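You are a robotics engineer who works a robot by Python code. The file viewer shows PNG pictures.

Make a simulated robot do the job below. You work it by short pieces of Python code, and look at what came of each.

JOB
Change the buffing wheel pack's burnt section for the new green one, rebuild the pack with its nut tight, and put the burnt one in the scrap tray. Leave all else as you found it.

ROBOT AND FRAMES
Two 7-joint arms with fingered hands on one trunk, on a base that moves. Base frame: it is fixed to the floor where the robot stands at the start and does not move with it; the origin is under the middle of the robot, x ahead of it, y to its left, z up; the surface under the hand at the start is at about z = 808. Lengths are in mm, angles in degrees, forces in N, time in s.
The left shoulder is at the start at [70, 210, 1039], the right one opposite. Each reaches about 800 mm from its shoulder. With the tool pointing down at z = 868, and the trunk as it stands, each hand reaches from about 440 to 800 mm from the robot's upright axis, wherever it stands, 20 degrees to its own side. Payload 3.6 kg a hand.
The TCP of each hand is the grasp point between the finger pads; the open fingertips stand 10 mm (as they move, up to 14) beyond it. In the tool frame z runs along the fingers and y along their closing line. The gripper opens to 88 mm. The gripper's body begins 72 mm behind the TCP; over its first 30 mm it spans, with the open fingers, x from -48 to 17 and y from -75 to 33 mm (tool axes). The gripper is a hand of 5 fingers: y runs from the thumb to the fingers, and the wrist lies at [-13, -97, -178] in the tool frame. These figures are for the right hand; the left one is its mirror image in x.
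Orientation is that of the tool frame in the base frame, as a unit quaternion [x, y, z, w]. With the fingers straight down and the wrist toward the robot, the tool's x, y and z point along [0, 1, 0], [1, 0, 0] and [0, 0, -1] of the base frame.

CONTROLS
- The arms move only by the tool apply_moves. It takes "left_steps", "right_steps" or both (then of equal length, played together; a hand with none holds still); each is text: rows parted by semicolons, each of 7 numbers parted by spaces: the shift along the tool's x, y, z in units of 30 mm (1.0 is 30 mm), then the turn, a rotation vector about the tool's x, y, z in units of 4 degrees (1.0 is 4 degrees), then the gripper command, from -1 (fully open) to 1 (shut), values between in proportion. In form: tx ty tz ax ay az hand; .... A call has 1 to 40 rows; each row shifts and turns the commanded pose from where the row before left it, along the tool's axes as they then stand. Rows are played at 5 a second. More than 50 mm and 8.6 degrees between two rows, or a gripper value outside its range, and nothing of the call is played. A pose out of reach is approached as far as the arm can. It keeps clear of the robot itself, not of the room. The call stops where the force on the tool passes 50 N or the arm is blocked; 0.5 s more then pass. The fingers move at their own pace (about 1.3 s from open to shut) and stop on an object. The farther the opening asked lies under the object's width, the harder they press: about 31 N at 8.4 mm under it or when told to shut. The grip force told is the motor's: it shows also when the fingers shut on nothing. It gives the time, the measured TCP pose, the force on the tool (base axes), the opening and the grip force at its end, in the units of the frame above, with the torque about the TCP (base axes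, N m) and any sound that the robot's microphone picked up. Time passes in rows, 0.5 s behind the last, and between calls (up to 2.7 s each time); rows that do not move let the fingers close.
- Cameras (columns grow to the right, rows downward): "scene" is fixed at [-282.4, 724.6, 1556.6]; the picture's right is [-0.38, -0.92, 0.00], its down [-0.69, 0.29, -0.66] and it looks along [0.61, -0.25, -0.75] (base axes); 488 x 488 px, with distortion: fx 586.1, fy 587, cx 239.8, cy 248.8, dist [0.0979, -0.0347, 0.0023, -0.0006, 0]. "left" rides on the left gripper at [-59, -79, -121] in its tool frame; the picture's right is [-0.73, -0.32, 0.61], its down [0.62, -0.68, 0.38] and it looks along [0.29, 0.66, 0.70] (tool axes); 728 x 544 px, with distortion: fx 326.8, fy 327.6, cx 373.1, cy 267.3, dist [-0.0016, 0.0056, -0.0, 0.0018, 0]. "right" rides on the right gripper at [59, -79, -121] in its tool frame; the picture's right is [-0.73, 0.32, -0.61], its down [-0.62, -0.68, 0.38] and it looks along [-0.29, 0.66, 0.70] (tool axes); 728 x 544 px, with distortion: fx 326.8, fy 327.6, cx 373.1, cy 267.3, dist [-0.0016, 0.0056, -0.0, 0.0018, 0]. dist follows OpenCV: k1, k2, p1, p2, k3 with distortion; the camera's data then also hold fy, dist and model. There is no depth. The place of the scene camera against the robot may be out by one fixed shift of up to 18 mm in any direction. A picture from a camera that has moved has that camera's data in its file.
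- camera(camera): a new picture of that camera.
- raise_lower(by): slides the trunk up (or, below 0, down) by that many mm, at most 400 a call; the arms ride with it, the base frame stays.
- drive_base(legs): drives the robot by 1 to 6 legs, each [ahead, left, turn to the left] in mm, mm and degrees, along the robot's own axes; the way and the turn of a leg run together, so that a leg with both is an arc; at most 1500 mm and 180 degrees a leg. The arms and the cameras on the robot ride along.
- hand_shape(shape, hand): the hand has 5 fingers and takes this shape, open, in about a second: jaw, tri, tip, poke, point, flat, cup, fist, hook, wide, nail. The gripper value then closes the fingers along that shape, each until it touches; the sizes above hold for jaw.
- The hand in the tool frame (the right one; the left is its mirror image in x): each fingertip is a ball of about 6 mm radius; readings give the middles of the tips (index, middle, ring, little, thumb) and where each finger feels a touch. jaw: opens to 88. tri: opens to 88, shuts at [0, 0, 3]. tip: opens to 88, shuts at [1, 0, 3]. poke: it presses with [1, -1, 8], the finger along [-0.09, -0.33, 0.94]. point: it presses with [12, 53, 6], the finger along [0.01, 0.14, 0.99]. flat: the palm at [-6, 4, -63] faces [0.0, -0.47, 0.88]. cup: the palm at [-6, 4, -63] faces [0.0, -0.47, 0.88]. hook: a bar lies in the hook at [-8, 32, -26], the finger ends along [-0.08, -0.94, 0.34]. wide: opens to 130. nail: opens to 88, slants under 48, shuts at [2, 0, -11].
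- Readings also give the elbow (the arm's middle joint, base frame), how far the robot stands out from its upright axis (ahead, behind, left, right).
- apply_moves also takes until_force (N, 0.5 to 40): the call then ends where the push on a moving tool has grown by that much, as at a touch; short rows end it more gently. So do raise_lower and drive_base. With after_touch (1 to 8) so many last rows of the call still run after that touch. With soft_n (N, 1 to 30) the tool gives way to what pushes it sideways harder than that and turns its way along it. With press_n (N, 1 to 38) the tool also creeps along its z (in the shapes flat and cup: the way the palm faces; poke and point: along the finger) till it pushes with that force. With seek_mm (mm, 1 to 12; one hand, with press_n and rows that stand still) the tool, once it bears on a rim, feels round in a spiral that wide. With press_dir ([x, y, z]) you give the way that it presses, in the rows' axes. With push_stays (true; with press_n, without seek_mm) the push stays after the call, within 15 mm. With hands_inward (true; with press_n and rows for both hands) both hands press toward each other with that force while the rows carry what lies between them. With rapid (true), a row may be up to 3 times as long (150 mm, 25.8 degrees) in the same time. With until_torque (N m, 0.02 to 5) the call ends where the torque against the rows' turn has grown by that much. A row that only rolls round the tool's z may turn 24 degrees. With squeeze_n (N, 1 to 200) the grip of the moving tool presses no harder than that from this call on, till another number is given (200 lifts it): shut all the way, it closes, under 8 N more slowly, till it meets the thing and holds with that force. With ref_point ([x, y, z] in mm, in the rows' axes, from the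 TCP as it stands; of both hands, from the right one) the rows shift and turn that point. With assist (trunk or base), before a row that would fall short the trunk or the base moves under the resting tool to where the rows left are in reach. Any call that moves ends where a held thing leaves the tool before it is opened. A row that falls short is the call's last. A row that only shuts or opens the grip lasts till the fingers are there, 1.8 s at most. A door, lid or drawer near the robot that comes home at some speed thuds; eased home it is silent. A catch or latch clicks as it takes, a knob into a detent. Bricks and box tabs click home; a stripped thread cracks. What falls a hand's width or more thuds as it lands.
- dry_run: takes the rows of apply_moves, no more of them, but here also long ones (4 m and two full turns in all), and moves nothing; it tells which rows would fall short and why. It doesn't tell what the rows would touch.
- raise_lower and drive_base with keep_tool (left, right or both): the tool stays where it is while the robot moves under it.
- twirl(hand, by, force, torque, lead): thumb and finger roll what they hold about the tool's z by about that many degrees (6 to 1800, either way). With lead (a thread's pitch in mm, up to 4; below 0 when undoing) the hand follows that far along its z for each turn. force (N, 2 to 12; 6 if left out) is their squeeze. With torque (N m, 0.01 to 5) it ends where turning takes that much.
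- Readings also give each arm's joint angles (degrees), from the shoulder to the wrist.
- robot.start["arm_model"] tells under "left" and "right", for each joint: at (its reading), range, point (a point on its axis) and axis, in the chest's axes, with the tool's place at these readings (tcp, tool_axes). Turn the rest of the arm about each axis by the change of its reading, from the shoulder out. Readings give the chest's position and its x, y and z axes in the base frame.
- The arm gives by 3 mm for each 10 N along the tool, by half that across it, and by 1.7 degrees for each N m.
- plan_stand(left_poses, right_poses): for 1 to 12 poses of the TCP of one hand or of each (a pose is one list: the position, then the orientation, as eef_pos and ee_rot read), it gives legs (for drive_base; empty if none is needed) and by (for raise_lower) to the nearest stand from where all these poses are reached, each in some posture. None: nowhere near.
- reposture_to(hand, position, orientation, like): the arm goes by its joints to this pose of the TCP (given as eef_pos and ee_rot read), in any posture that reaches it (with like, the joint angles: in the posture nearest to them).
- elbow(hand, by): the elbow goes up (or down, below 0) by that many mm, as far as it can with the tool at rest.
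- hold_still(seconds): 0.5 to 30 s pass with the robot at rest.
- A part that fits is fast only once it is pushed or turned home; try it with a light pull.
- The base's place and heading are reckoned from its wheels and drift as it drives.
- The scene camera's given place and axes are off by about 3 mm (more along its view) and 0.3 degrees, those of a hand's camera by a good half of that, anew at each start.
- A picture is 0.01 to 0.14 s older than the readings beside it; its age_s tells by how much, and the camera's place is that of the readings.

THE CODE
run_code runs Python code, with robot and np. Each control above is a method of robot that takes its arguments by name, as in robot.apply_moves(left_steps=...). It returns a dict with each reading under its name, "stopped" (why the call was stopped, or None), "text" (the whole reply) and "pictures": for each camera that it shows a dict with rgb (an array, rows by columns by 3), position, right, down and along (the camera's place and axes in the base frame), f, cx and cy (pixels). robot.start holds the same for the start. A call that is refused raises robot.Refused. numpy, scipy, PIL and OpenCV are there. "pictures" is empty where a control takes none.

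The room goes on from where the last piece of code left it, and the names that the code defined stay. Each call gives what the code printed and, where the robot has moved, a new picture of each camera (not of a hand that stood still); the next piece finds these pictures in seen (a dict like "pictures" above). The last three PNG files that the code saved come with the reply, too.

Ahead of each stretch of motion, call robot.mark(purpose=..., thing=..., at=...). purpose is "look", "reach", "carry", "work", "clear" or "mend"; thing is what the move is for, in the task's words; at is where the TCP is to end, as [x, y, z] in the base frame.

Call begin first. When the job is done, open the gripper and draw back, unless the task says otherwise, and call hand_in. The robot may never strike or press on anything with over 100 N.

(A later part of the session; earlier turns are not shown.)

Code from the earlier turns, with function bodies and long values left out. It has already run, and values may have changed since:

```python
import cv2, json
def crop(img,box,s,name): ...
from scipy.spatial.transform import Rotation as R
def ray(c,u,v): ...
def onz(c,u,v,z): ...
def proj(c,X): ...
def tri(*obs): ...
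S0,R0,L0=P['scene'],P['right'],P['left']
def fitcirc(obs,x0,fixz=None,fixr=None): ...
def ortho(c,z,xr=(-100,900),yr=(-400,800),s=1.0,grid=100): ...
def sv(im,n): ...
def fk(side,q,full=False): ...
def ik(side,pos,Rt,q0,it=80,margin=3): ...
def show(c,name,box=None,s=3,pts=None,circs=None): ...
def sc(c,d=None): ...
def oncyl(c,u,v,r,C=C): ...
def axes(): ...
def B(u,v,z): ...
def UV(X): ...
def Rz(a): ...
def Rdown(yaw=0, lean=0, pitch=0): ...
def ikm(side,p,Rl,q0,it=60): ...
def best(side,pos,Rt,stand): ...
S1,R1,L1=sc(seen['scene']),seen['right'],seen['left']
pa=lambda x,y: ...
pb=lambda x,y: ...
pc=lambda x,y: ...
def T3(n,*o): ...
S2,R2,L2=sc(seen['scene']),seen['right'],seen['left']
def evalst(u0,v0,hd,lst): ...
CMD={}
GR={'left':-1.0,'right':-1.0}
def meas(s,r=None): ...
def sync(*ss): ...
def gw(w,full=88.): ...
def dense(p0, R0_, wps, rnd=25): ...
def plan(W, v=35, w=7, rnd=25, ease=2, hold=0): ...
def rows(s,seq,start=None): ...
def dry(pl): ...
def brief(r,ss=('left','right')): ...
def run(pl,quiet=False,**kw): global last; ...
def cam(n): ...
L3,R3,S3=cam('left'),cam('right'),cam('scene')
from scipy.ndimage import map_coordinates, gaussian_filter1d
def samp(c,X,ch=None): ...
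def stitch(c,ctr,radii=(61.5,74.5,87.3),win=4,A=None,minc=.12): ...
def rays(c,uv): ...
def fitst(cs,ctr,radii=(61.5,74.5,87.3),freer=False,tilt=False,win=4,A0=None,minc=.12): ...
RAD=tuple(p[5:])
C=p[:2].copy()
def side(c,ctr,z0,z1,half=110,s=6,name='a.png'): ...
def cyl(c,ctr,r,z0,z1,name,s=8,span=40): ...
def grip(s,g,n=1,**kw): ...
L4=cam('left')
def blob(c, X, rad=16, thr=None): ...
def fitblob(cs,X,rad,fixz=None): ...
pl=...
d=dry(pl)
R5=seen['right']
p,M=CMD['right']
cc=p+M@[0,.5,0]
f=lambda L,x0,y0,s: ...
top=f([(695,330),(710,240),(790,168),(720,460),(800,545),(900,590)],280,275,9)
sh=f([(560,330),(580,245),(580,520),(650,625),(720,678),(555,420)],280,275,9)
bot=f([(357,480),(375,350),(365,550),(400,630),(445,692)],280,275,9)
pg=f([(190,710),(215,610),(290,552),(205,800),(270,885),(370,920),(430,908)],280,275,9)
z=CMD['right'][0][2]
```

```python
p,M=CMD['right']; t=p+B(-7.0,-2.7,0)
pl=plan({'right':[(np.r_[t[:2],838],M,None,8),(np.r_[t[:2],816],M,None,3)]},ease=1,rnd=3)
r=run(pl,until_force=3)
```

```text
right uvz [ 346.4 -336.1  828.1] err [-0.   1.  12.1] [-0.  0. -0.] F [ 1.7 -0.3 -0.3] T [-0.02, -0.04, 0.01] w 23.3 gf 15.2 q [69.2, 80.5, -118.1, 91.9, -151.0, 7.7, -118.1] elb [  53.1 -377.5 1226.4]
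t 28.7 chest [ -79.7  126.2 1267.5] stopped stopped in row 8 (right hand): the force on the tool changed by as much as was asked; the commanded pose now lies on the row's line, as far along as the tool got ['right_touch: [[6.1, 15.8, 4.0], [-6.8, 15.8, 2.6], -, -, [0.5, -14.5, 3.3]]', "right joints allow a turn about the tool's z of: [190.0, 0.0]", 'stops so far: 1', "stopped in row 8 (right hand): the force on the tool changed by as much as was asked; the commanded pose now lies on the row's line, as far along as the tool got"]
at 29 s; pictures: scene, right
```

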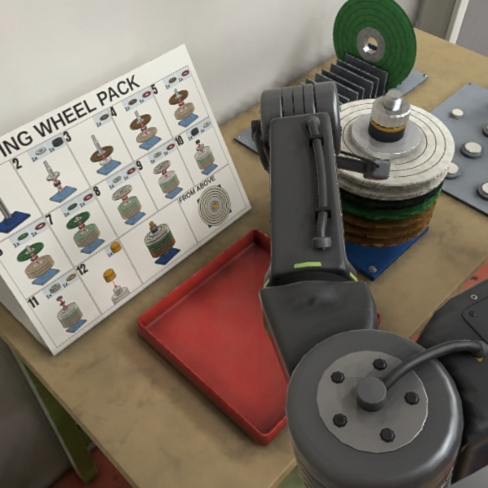

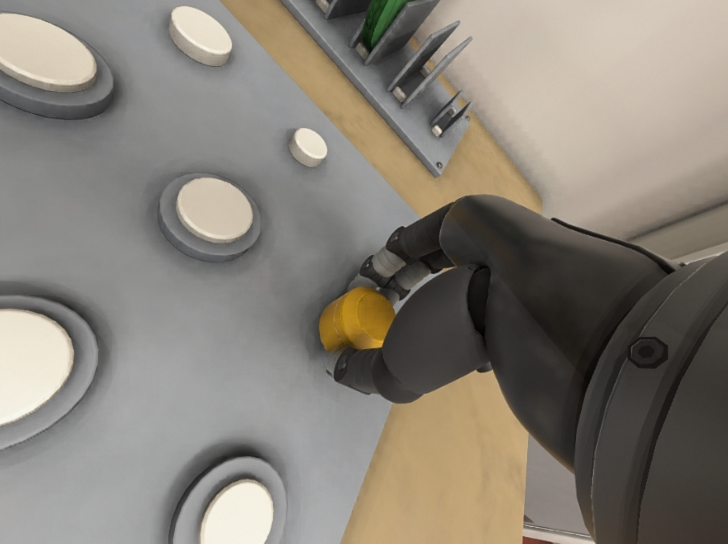

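```python
p,M=CMD['right']; t=p+B(1.3,0,0)
pl=plan({'right':[(t+[0,0,0.2],M,None,3),(np.r_[t[:2],815],M,None,3)]},ease=1,rnd=0)
r=run(pl,until_force=3)
```

```text
right uvz [ 347.1 -335.4  819.6] err [-0.6  0.7  4.6] [-0.1  0.2 -0.1] F [ 0.4 -1.3 -0.2] T [-0.0, 0.02, -0.03] w 23.4 gf 14.3 q [58.5, 79.1, -107.5, 89.7, -149.6, 7.7, -120.6] elb [  55.5 -381.1 1216.7]
t 30.6 chest [ -79.5  125.8 1269.3] stopped stopped in row 6 (right hand): the force on the tool changed by as much as was asked; the commanded pose now lies on the row's line, as far along as the tool got ['right_touch: [[5.7, 15.4, 3.5], [-6.3, 15.3, 2.7], -, -, [0.2, -14.8, 1.8]]', "right joints allow a turn about the tool's z of: [180.0, 0.0]", 'stops so far: 1', "stopped in row 6 (right hand): the force on the tool changed by as much as was asked; the commanded pose now lies on the row's line, as far along as the tool got"]
at 31 s; pictures: scene, right
```

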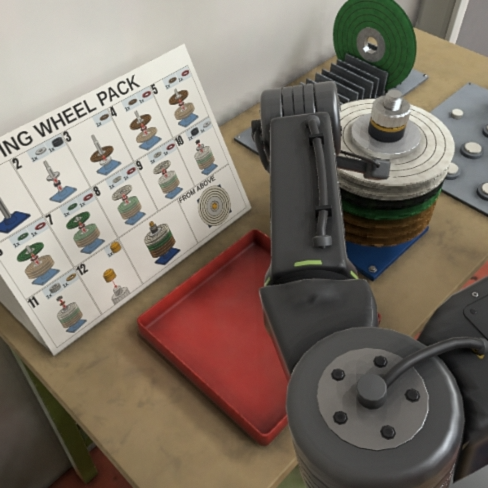

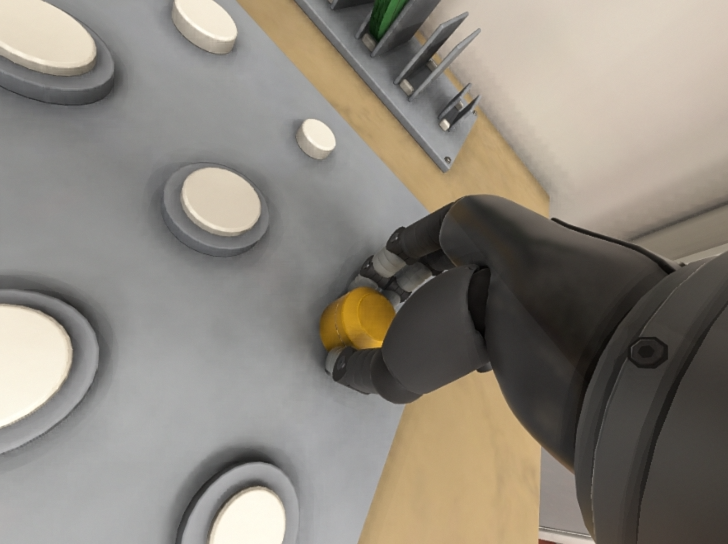

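```python
CAPPEG=meas('right'); R6=seen['right']
robot.mark(purpose="clear",thing="yellow cap",at=(CAPPEG[0]+[0,0,40]).round().tolist())
r=grip('right',gw(50),quiet=True)
CU,CV=372.8,137.6
robot.mark(purpose="reach",thing="nut",at=B(CU,CV,1051.5).round().tolist())
p,M=CMD['right']
pl=plan({'right':[(p+[0,0,45],M,gw(50),25),(B(360,-150,1000),Rdown(-10),gw(76)),(B(370,40,1105),Rdown(-35)),(B(CU,CV,1103),Rdown(-45))]},v=42,rnd=40)
d=dry(pl)
if 'every row' in d['text']: r=run(pl,squeeze_n=200)
```

```text
{'right': 17} every row is in reach
right fingertips at the last pose, as now bent (base frame): [[322.0, 267.0, 1099.0], [316.0, 255.0, 1100.0], [277.0, 255.0, 1150.0], [273.0, 247.0, 1156.0], [261.0, 284.0, 1100.0]]
right uvz [ 374.5  136.3 1101.1] err [ 1.7 -1.3 -1.9] [ 0.4  0.2 -0. ] F [ 0.7 -0.9  0.8] T [-0.01, -0.01, 0.0] w 77.2 gf 0.1 q [126.5, -2.0, -123.1, 104.5, -83.6, 80.0, -39.6] elb [ 244.7  -46.1 1438.5]
t 37.1 chest [ -78.9  127.9 1270.6] stopped None ["right joints allow a turn about the tool's z of: [30.0, -100.0]", 'stops so far: 1']
at 37 s; pictures: scene, right
```

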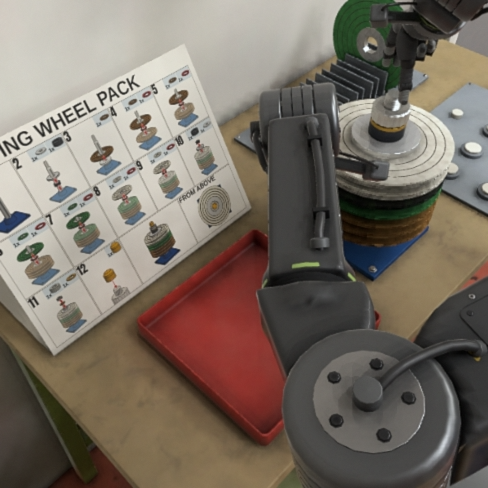

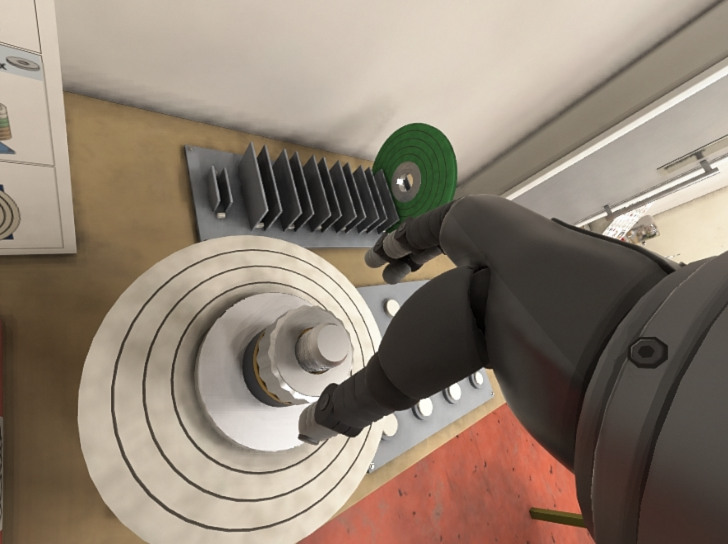

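```python
sync('right'); R7=seen['right']
q,e,n,A=fitst([R7],[*C,1003],RAD,tilt=True); print(UV(q[:3]),q[3:5],e,n)
pl=plan({'right':[(B(CU,CV,1051.5),Rdown(-45))]},v=18,ease=1)
r=run(pl); sync('right')
r=grip('right',1.0); print(r['right_fingertips'])
L5=cam('left'); side(L5,C,1010,1110,50,10)
```

```text
[ 375.4  137.8 1002.5] [-0.  -0.1] 0.07075853293779488 [228]
right uvz [ 372.9  135.9 1055.3] err [ 0.1 -1.7  3.8] [-0.2 -0.3 -0. ] F [-0.4 -0.5 -0.6] T [0.01, -0.02, -0.01] w 77.2 gf 0.0 q [119.5, -3.3, -124.5, 104.5, -90.0, 80.4, -34.5] elb [ 260.7  -40.4 1401.8]
t 38.4 chest [ -78.   128.6 1268.6] stopped None ["right joints allow a turn about the tool's z of: [40.0, -100.0]", 'stops so far: 1']
right uvz [ 372.8  135.8 1055.1] err [-0.1 -0.1 -0.2] [0.1 0.  0. ] F [ 1.   0.3 -0.1] T [0.03, 0.05, -0.01] w 37.2 gf 22.1 q [119.5, -3.3, -124.5, 104.5, -90.0, 80.4, -34.5] elb [ 260.7  -40.4 1401.8]
t 40.7 chest [ -78.   128.5 1268.6] stopped None ['left_mean force: [-0.07, 0.18, -0.03]', 'right_mean force: [0.26, -0.29, -0.19]', 'right_touch: [[6.6, 26.3, 4.2], [-7.2, 25.6, 3.3], -, -, [0.0, -27.6, 3.4]]', "right joints allow a turn about the tool's z of: [40.0, -100.0]", 'stops so far: 1']
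[[8.6, 28.5, 4.3], [-7.8, 26.9, 3.4], [-21.7, -5.7, -50.7], [-29.8, -6.2, -56.0], [-0.5, -30.6, 2.6]]
at 41 s; pictures: scene, right, a.png
```

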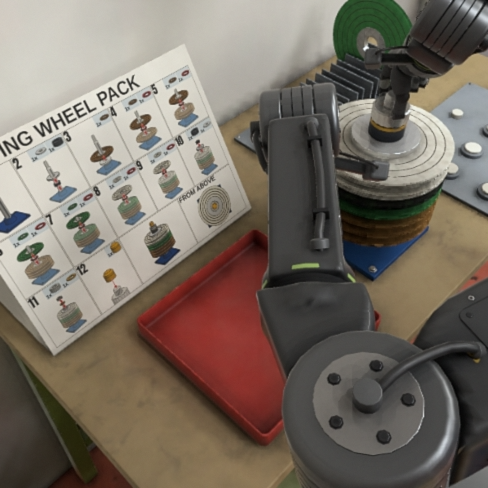

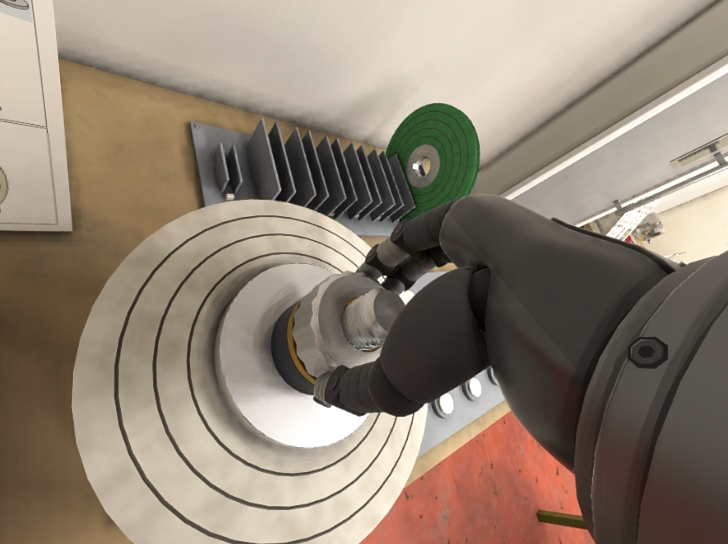

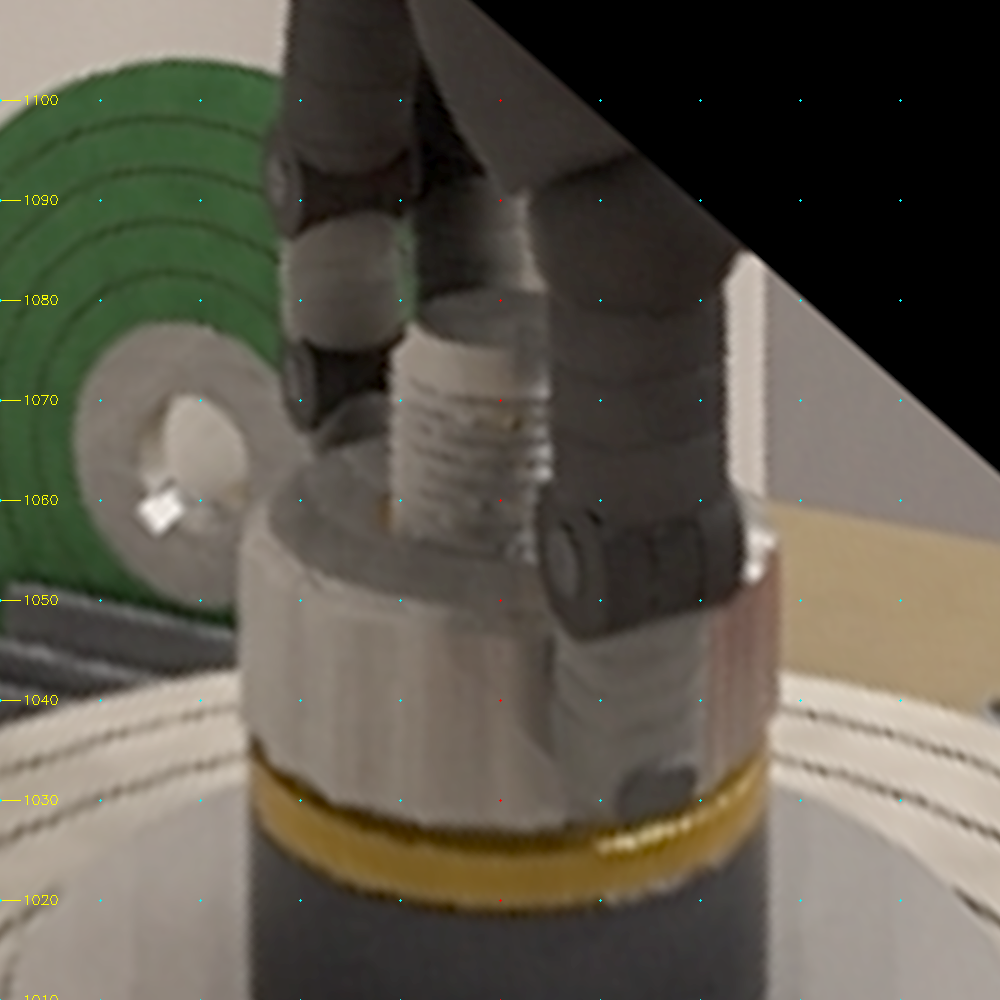

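```python
sync('right')
robot.mark(purpose="work",thing="nut",at=CMD['right'][0].round().tolist())
def roll(s,deg,dz=0,g=None,w=20,first=None,ctr=None):
    p,M=CMD[s]; g=GR[s] if g is None else g
    st=[] if first is None else list(first)
    rem=abs(deg)-sum(st); n=int(np.ceil(rem/w)); st+=[rem/n]*n; a=np.cumsum(st)*np.sign(deg)
    e=p if ctr is None else np.r_[ctr[:2],p[2]]
    return [(p+(e-p)*x/deg+[0,0,dz*x/deg],Rz(x)@M,g) for x in a]
seq=roll('right',96,0.5,w=8,first=[3,4,5,6],ctr=B(372.5,136.6,0))
r=run({'right':seq},until_torque=1.5); print(r['right_fingertips'])
L6=cam('left'); side(L6,C,1010,1110,50,10)
```

```text
right uvz [ 374.4  136.7 1054.5] err [ 1.9  0.1 -1.1] [-0.4 -0.2 -0.3] F [ 4.1 -1.9  1.2] T [-0.03, -0.04, -0.07] w 36.0 gf 31.4 q [117.4, 23.8, -128.1, 117.8, -117.1, 29.6, -118.5] elb [ 253.8 -186.  1389.3]
t 44.1 chest [ -78.   127.7 1270.5] stopped None ['right_touch: [[6.8, 24.7, 1.9], [-6.7, 23.6, 3.6], -, -, [0.3, -28.0, 2.5]]', "right joints allow a turn about the tool's z of: [130.0, -10.0]", 'stops so far: 1']
[[8.1, 28.3, 2.8], [-7.8, 26.9, 3.4], [-21.5, -4.2, -54.6], [-31.6, -6.0, -59.3], [1.1, -31.0, 2.9]]
at 44 s; pictures: scene, right, a.png
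```

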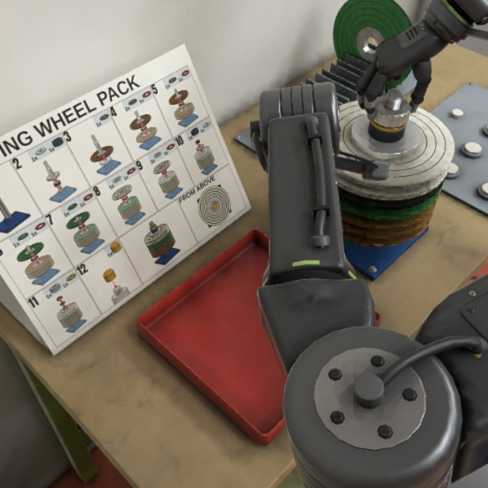

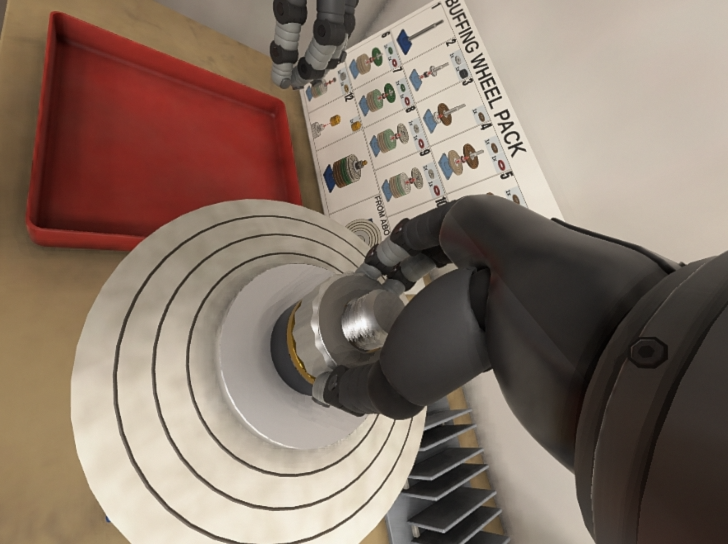

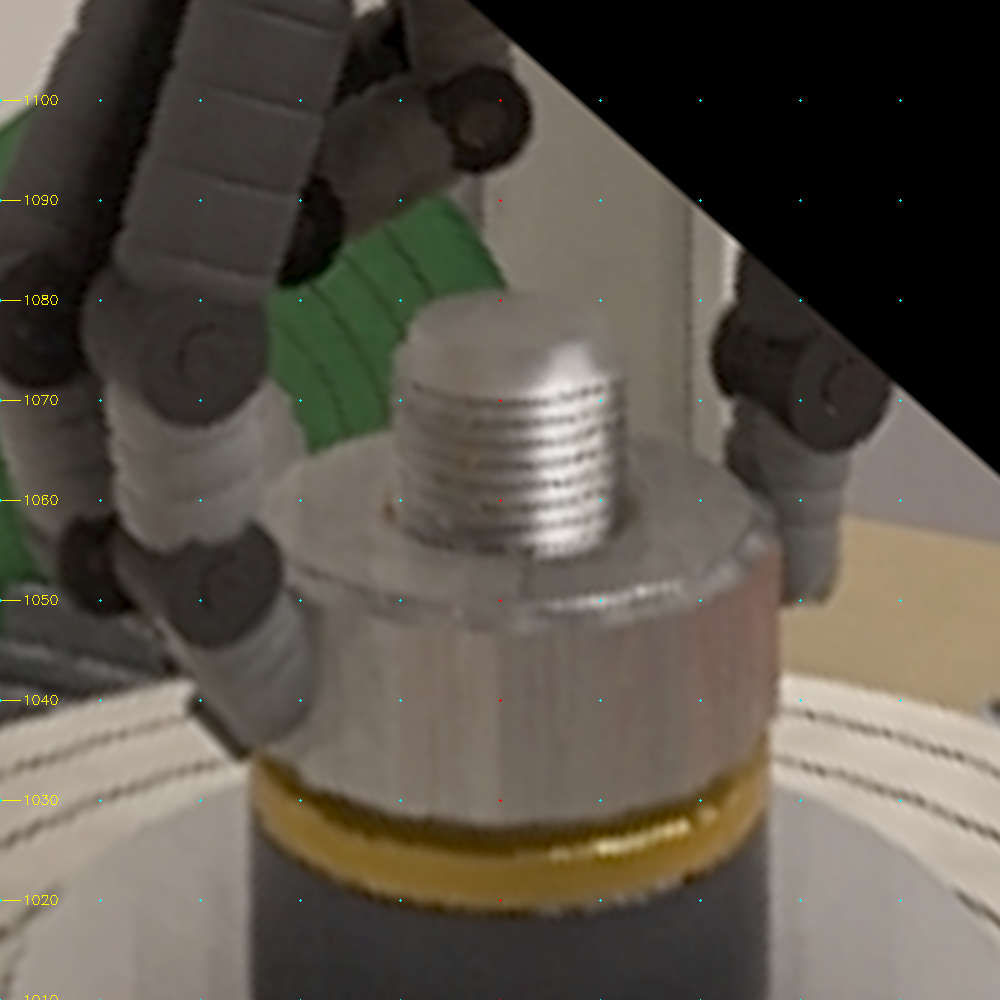

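```python
def nutprof(c,r=27):
    d=c['position'][:2]-C; a0=np.arctan2(d[1],d[0]); a=a0+np.linspace(-.05,.35,30); zz=np.arange(1025,1085,.1)
    X=np.stack(np.broadcast_arrays(C[0]+r*np.cos(a)[None],C[1]+r*np.sin(a)[None],zz[:,None]),-1)
    b,_=samp(c,X,2); b=gaussian_filter1d(np.nanmean(b,1),3); g=np.gradient(b)
    from scipy.signal import find_peaks
    up=find_peaks(g,height=.25*g.max())[0]; dn=find_peaks(-g,height=.25*g.max())[0]
    return 'up',zz[up].round(1).tolist(),'down',zz[dn].round(1).tolist()
print(nutprof(L4),nutprof(L6))
r=robot.hand_shape(shape='tip',hand='right'); last=r; print(r['right_fingertips']); brief(r,['right'])
r=robot.twirl(hand='right',by=-360,force=6,lead=-2); last=r; brief(r,['right']); print(r['right_fingertips'])
L7=cam('left'); side(L7,C,1010,1110,50,10); print(nutprof(L7))
```

```text
('up', [1038.7, 1041.7, 1060.8, 1065.9, 1067.6, 1069.6, 1071.4, 1073.3, 1075.1, 1077.0, 1078.9, 1080.7], 'down', [1035.9, 1039.9, 1061.8, 1068.6, 1070.5, 1072.4, 1074.2, 1076.1, 1078.0, 1079.8, 1082.1]) ('up', [1037.5, 1041.1, 1060.1, 1066.3, 1068.5, 1070.3, 1072.2, 1074.1, 1076.0, 1077.8, 1079.8], 'down', [1038.7, 1061.2, 1067.5, 1069.4, 1071.3, 1073.2, 1075.1, 1076.9, 1078.8, 1081.2, 1084.0])
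[[0.7, 47.5, 3.5], [-9.8, 18.4, -6.5], [-21.3, -6.3, -48.4], [-30.5, -6.1, -56.1], [0.7, -47.6, 1.9]]
right uvz [ 380.8  145.7 1049.5] err [ 8.3  9.1 -6.1] [-0.7  0.   0.1] F [ 20.2  15.9 -12.7] T [-0.09, 0.2, 0.08] w 80.6 gf 0.1 q [117.1, 23.5, -128.2, 117.4, -117.1, 29.2, -118.9] elb [ 257.1 -182.5 1385.3]
t 45.0 chest [ -70.1  133.8 1270.4] stopped None ['right_touch: [-, [-6.6, 13.8, -0.7], -, -, -]', 'stops so far: 1']
right uvz [ 385.   140.5 1048.3] err [12.5  3.9 -7.3] [-1.2  2.5 -6.9] F [0.2 1.4 0.6] T [-0.03, -0.01, -0.03] w 47.7 gf 6.5 q [112.1, 24.3, -122.8, 114.4, -113.7, 36.9, -118.7] elb [ 265.3 -186.  1366.2]
t 82.9 chest [ -79.4  128.2 1269. ] stopped the arm has no room for the strokes ['right_touch: [[-0.2, 16.0, 2.6], -, -, -, [1.4, -36.8, -1.1]]', 'stops so far: 1', 'fingers rolled: -3.0', 'strokes: 3', 'stopped: the arm has no room for the strokes']
[[0.5, 18.9, 3.8], [-6.9, -1.6, -48.6], [-20.8, -4.2, -55.1], [-31.3, -5.4, -59.4], [0.1, -41.5, 2.2]]
('up', [1037.5, 1041.0, 1060.0, 1065.3, 1066.3, 1068.5, 1070.4, 1072.2, 1074.2, 1076.0, 1077.9, 1079.8], 'down', [1034.7, 1038.8, 1061.1, 1067.6, 1069.4, 1071.3, 1073.2, 1075.1, 1077.0, 1078.8, 1081.0, 1084.1])
at 83 s; pictures: scene, right, a.png
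```

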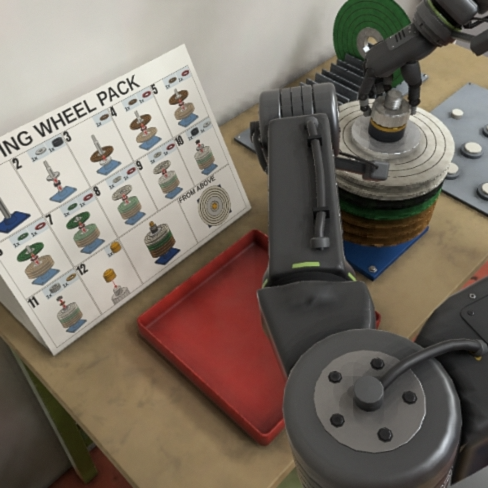

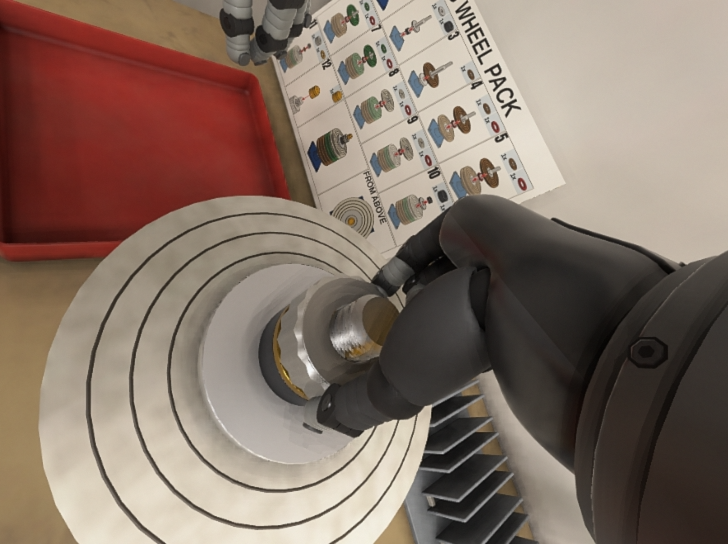

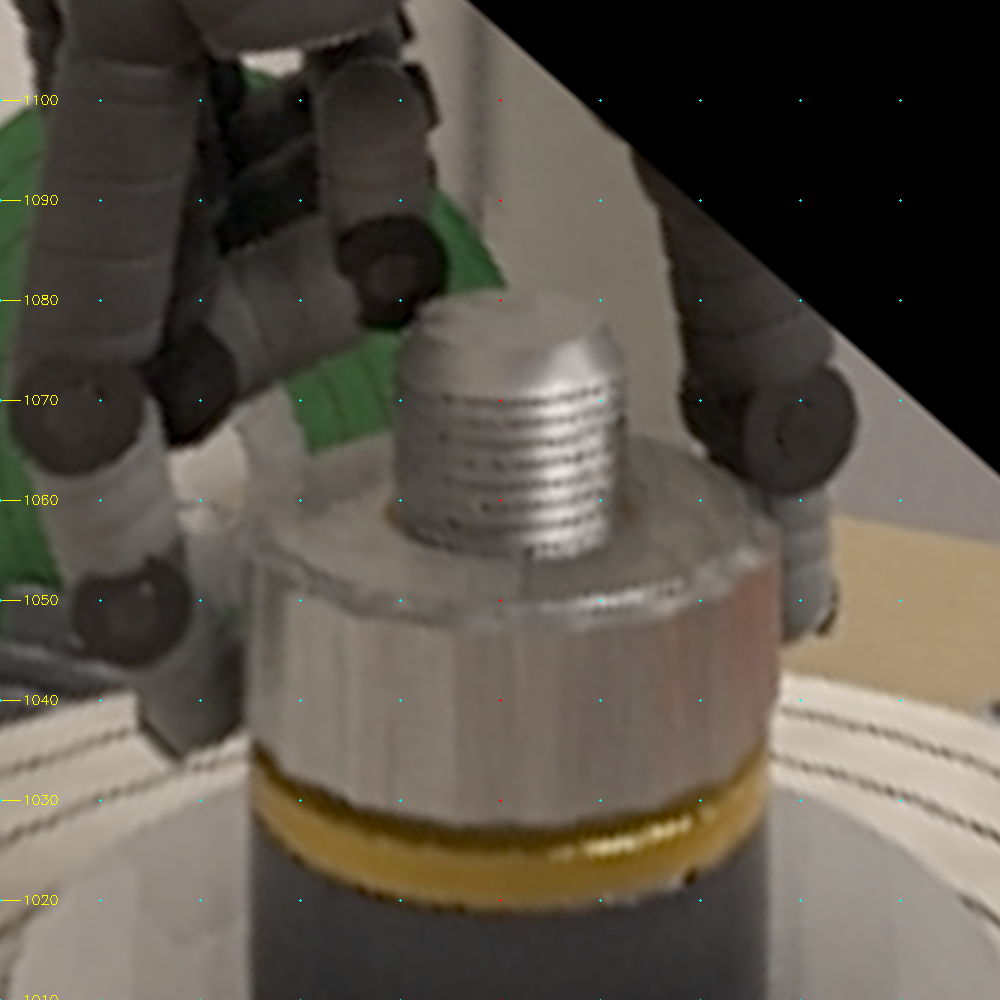

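```python
sync('right'); p,M=CMD['right']; GR['right']=gw(48)
robot.mark(purpose="mend",thing="nut",at=B(372.5,136.5,1095).round().tolist())
r=grip('right',-1.0,quiet=True); sync('right'); p,M=CMD['right']
pl=plan({'right':[(B(379,139,1075),Rdown(35)),(B(372.5,136.5,1096),Rdown(0))]},v=20,w=8,rnd=10,ease=1)
r=run(pl); sync('right')
r=robot.hand_shape(shape='tri',hand='right'); last=r; brief(r,['right'])
```

```text
right uvz [ 372.8  136.4 1095.4] err [ 0.3 -0.1 -0.6] [-0.5 -0.1  0.3] F [ 1.1 -0.4  0.6] T [-0.02, 0.01, 0.0] w 88.0 gf 0.0 q [118.1, 15.5, -116.2, 119.6, -112.8, 70.7, -70.3] elb [ 263.5 -140.5 1399.8]
t 86.6 chest [ -78.3  127.3 1269.9] stopped None ["right joints allow a turn about the tool's z of: [80.0, -70.0]", 'stops so far: 1']
right uvz [ 372.7  136.9 1095.5] err [-0.1  0.5  0.1] [-0.  -0.2  0. ] F [-0.4  0.2  0.4] T [0.01, -0.0, 0.02] w 84.6 gf 0.1 q [118.1, 15.5, -116.1, 119.5, -112.8, 70.7, -70.3] elb [ 263.5 -140.5 1399.8]
t 87.5 chest [ -78.4  127.5 1269.9] stopped None ['stops so far: 1']
at 88 s; pictures: scene, right
```

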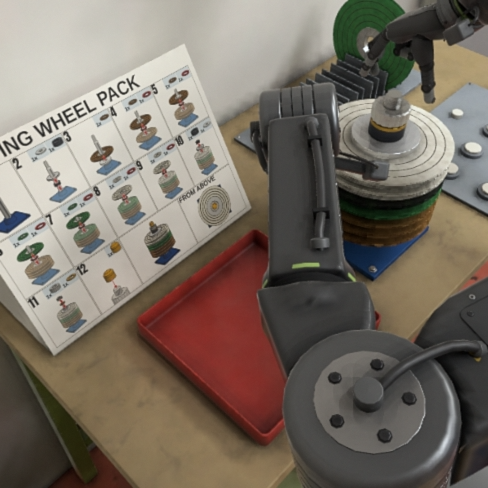

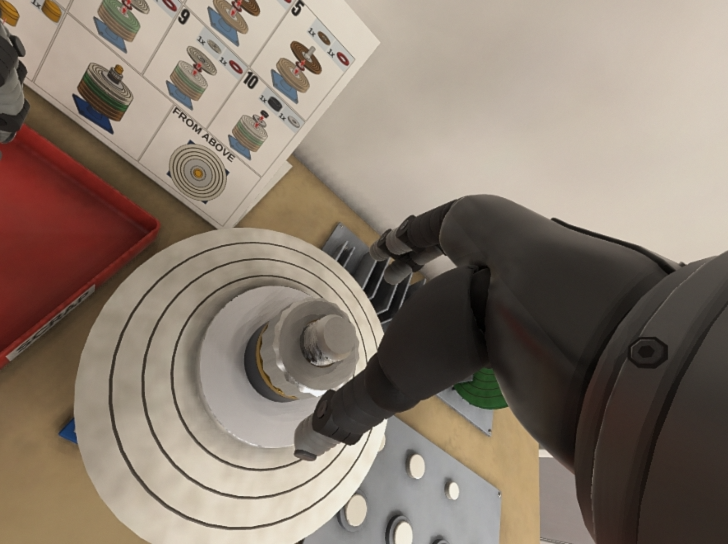

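```python
sync('right'); CU,CV=372.6,136.4
robot.mark(purpose="reach",thing="nut",at=B(CU,CV,1053.5).round().tolist())
r=run(plan({'right':[(B(CU,CV,1053.5),Rdown(-50),gw(62))]},v=20,w=8.3,ease=1),squeeze_n=16)
GO,GC=gw(60),gw(34)
def raw(s,rws,**kw):
    global last
    r=robot.apply_moves(**{s+'_steps':';'.join(' '.join('%.5f'%x for x in (*(np.array(w[:3])/30),*(np.array(w[3:6])/4),w[6])) for w in rws)},**kw); last=r
    p,M=CMD[s]
    for w in rws: p=p+M@np.array(w[:3],float); M=M@R.from_rotvec(np.radians(w[3:6])).as_matrix()
    CMD[s]=(p,M); GR[s]=rws[-1][6]; return r
def spin(deg,g,n=5): return [(0,0,0,0,0,deg/n,g)]*n      # deg>0: clockwise seen from above
def closeR(dz=0.): return [(0,0,dz/2+.02,0,0,0,GC),(0,0,dz/2-.02,0,0,0,GC),(0,0,0,0,0,0,GC)]
def openR(dz=0.): return [(0,0,.02,0,0,0,GO),(0,0,dz-.02,0,0,0,GO)]
robot.mark(purpose="work",thing="nut",at=B(CU,CV,1055).round().tolist())
ST=105
rws=closeR()+spin(-ST,GC)+openR(-.6)+spin(ST,GO)+closeR()+spin(-ST,GC)+[(0,0,-2.6,0,0,0,GC)]+[(0,0,0,0,0,0,GC)]*3
t0=last['time_s']; r=raw('right',rws); brief(r,['right']); print(len(rws),r['time_s']-t0)
L8=cam('left'); side(L8,C,1010,1110,50,10); print(nutprof(L8)); TURN=96+2*ST
```

```text
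right uvz [ 372.7  136.6 1052.9] err [ 0.1  0.2 -0.6] [ 0.1  0.2 -0.1] F [ 0.2  0.7 -0.4] T [0.0, 0.0, 0.01] w 62.2 gf 0.1 q [119.3, -4.5, -124.8, 102.1, -86.4, 81.4, -32.4] elb [ 262.1  -36.2 1402.4]
t 89.7 chest [ -78.6  129.1 1268.7] stopped None ["right joints allow a turn about the tool's z of: [30.0, -110.0]", 'stops so far: 1']
right uvz [ 373.5  135.  1055.1] err [ 0.9 -1.4 -1.6] [0.2 0.  0.1] F [ 2.9  0.5 -6.5] T [-0.07, 0.03, -0.03] w 44.3 gf 15.8 q [116.7, 25.7, -127.2, 117.3, -111.1, 27.7, -129.1] elb [ 251.9 -194.1 1381.1]
t 97.7 chest [ -77.1  128.3 1269.4] stopped None ['left_mean force: [-0.04, 0.11, 0.09]', 'right_mean force: [1.93, 1.75, -5.33]', 'right_touch: [[6.8, 27.4, 3.3], [-7.1, 26.8, 2.7], -, -, [1.1, -27.0, 2.7]]', "right joints allow a turn about the tool's z of: [140.0, 0.0]", 'stops so far: 1']
27 8.0
('up', [1038.4, 1042.9, 1061.8, 1066.9, 1069.1, 1071.0, 1072.8, 1074.7, 1076.6, 1078.4, 1080.3], 'down', [1039.6, 1062.9, 1068.2, 1070.0, 1071.9, 1073.8, 1075.6, 1077.5, 1081.8])
at 98 s; pictures: scene, right, a.png
```

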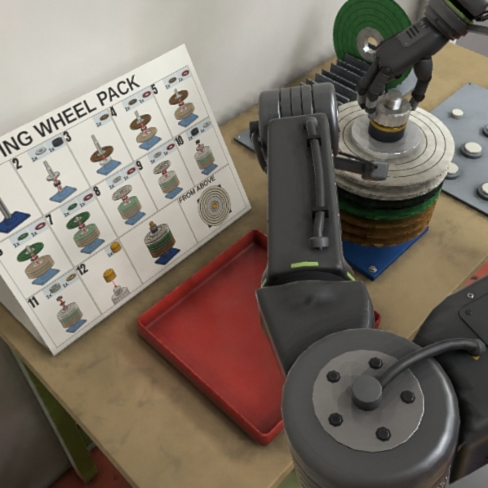

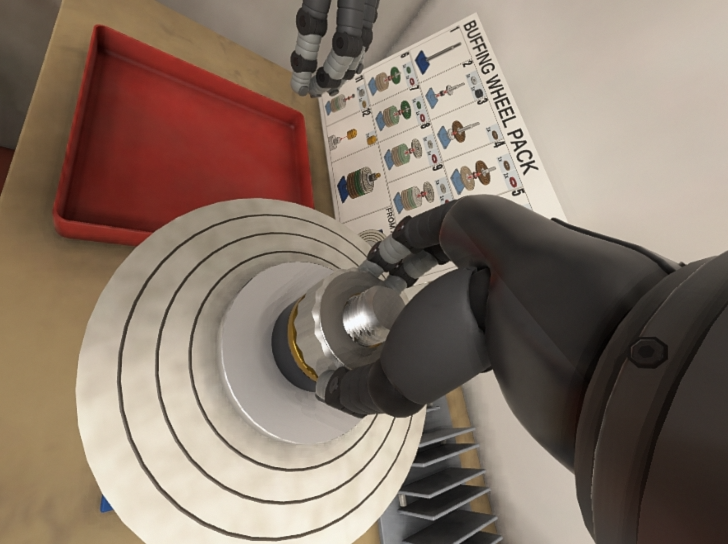

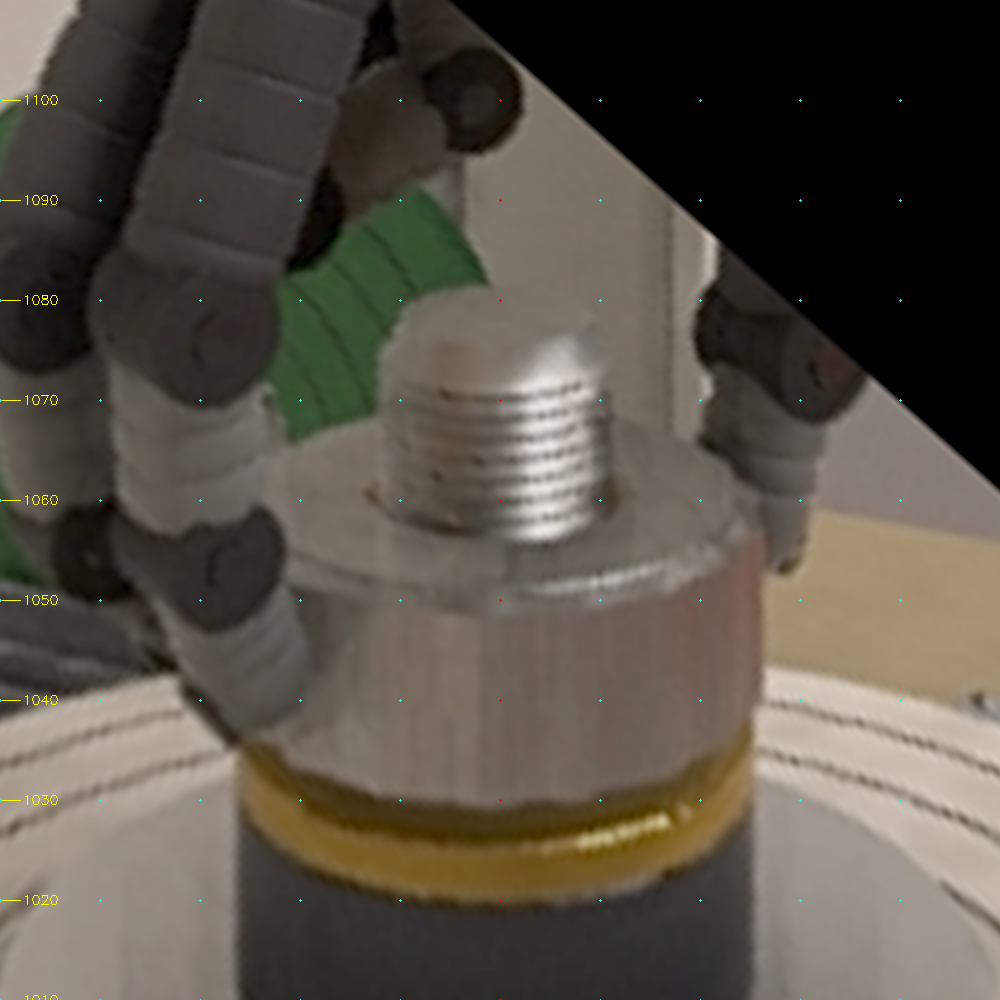

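```python
def meanF(r,s): return UV(r.get(s+'_mean force',r[s+'_wrist_force']))
for k in range(5):
    rws=openR(2.0)+spin(ST,GO)+closeR()+spin(-ST,GC)+openR(-.6)+spin(ST,GO)+closeR()+spin(-ST,GC)+[(0,0,-2.6,0,0,0,GC)]+[(0,0,0,0,0,0,GC)]*3
    r=raw('right',rws); TURN+=2*ST; F=meanF(r,'right')
    L9=cam('left'); print(TURN,r['time_s'],UV(r['right_eef_pos']),F,r['right_grip_width'],r['stopped'],[l for l in r['text'].split('\n') if 'heard' in l],nutprof(L9)[1][:3])
    if r['stopped'] or F[2]>-3: break
side(L9,C,1010,1110,50,10); brief(r,['right'])
```

```text
516 109.6 [ 373.   135.5 1056.6] [ 0.8  0.7 -5.2] 44.4 None [] [1038.4, 1044.0, 1062.9]
726 121.0 [ 373.7  136.2 1057.2] [ 0.3  2.  -5.1] 44.1 None [] [1039.3, 1046.0, 1064.9]
936 132.6 [ 373.9  135.7 1059.4] [ 1.9  3.1 -3.4] 45.0 None [] [1039.3, 1047.1, 1066.1]
1146 144.0 [ 372.8  137.  1060.1] [ 3.3 -0.3 -4. ] 45.0 None [] [1039.2, 1048.1, 1067.1]
1356 155.0 [ 373.2  135.8 1062.6] [ 3.8  2.4 -3.8] 44.2 None [] [1039.3, 1049.3, 1068.3]
right uvz [ 373.2  135.8 1062.6] err [ 0.6 -0.6 -0.1] [ 0.1 -0.1 -0.1] F [ 4.1  1.7 -4.7] T [-0.02, 0.04, -0.05] w 44.2 gf 16.2 q [117.9, 25.8, -127.1, 117.6, -109.6, 27.8, -129.7] elb [ 249.5 -195.8 1386.1]
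t 155.0 chest [ -77.1  128.8 1269.1] stopped None ['left_mean force: [-0.15, -0.36, -0.14]', 'right_mean force: [2.54, 3.72, -3.84]', 'right_touch: [[6.3, 26.7, 3.5], [-5.8, 26.4, 3.9], -, -, [-0.3, -25.8, 3.1]]', "right joints allow a turn about the tool's z of: [140.0, 0.0]", 'stops so far: 1']
at 155 s; pictures: scene, right, a.png
```

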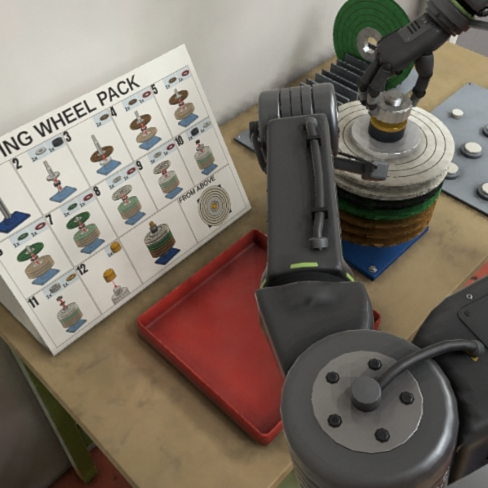

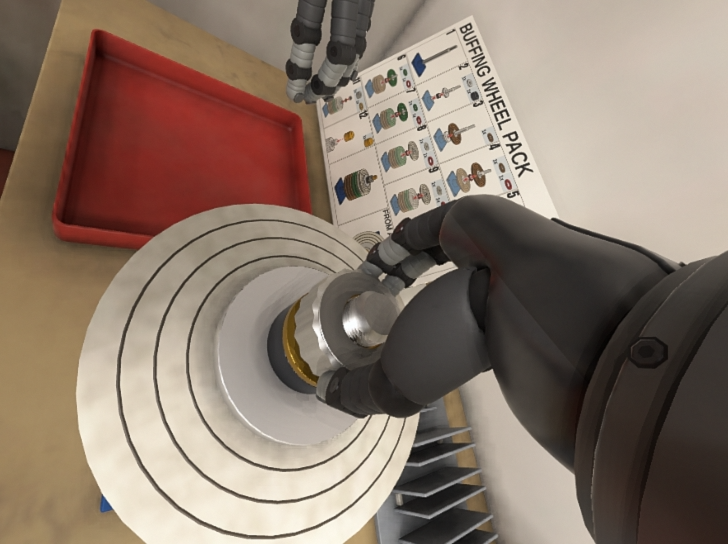

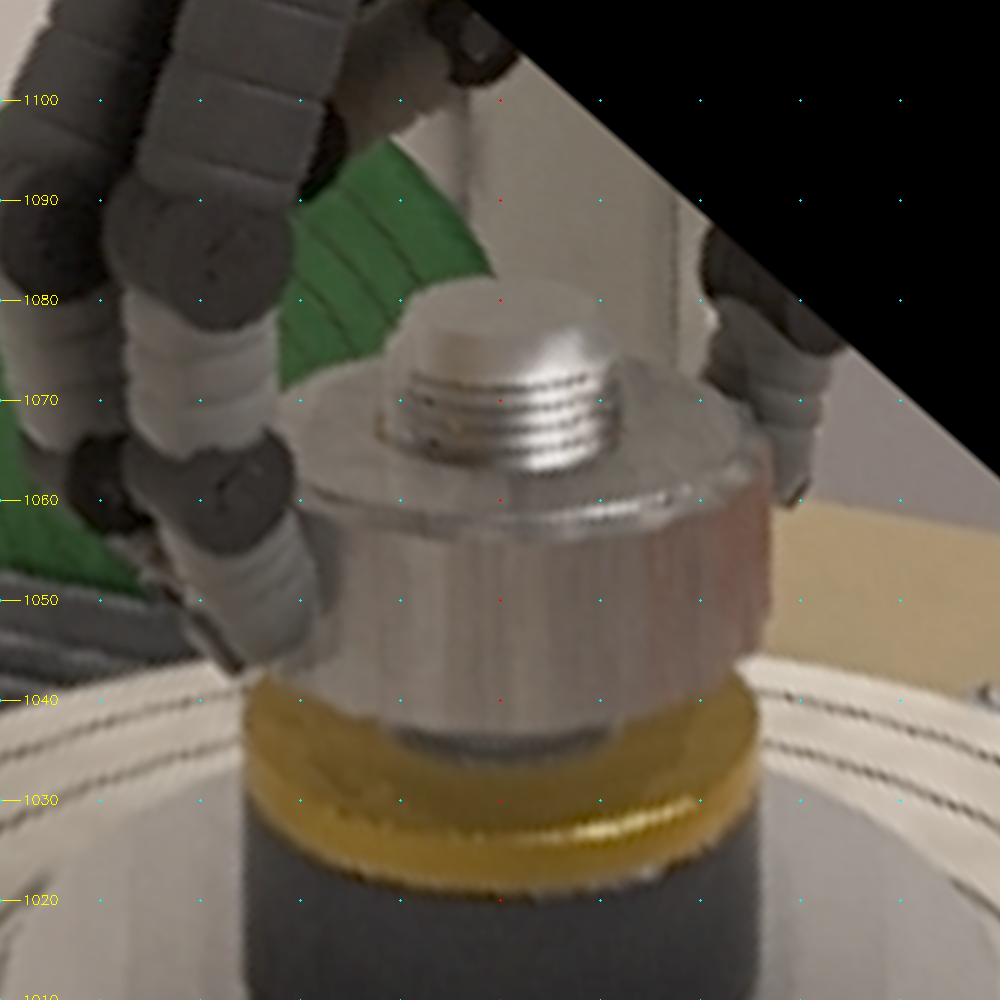

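```python
def toolview(c,pose,name,x=0,yr=(-90,70),zr=(-100,20),s=7):
    p,M=pose; ys=np.arange(*yr,1/s); zs=np.arange(*zr,1/s)
    X=p+np.stack(np.broadcast_arrays(np.array(float(x)),ys[None],zs[:,None]),-1)@M.T
    uv=proj(c,X.reshape(-1,3)).reshape(len(zs),len(ys),2).astype(np.float32)
    im=cv2.remap(np.ascontiguousarray(c['rgb']),uv[...,0],uv[...,1],cv2.INTER_CUBIC); im=(255*(im/255.)**.6).astype(np.uint8)
    for z in range(zr[0],zr[1],10):
        cv2.putText(im,str(z),(2,int((z-zr[0])*s)+4),0,.45,(255,255,0),1)
        for y in range(yr[0],yr[1],10): cv2.circle(im,(int((y-yr[0])*s),int((z-zr[0])*s)),1,(0,255,255) if y else (255,0,0),-1)
    for y in range(yr[0],yr[1],10): cv2.putText(im,str(y),(int((y-yr[0])*s)-8,im.shape[0]-4),0,.45,(255,255,0),1)
    sv(im,name)
toolview(R0,meas('right',robot.start),'a.png')
toolview(L9,meas('right'),'b.png')
toolview(S2,meas('left',{'left_eef_pos':[142.4, 519.7, 1254.6],'left_ee_rot':[0.602, 0.799, -0.001, 0.0]}),'c.png',x=10)
```

```text
at 155 s; pictures: a.png, b.png, c.png
```

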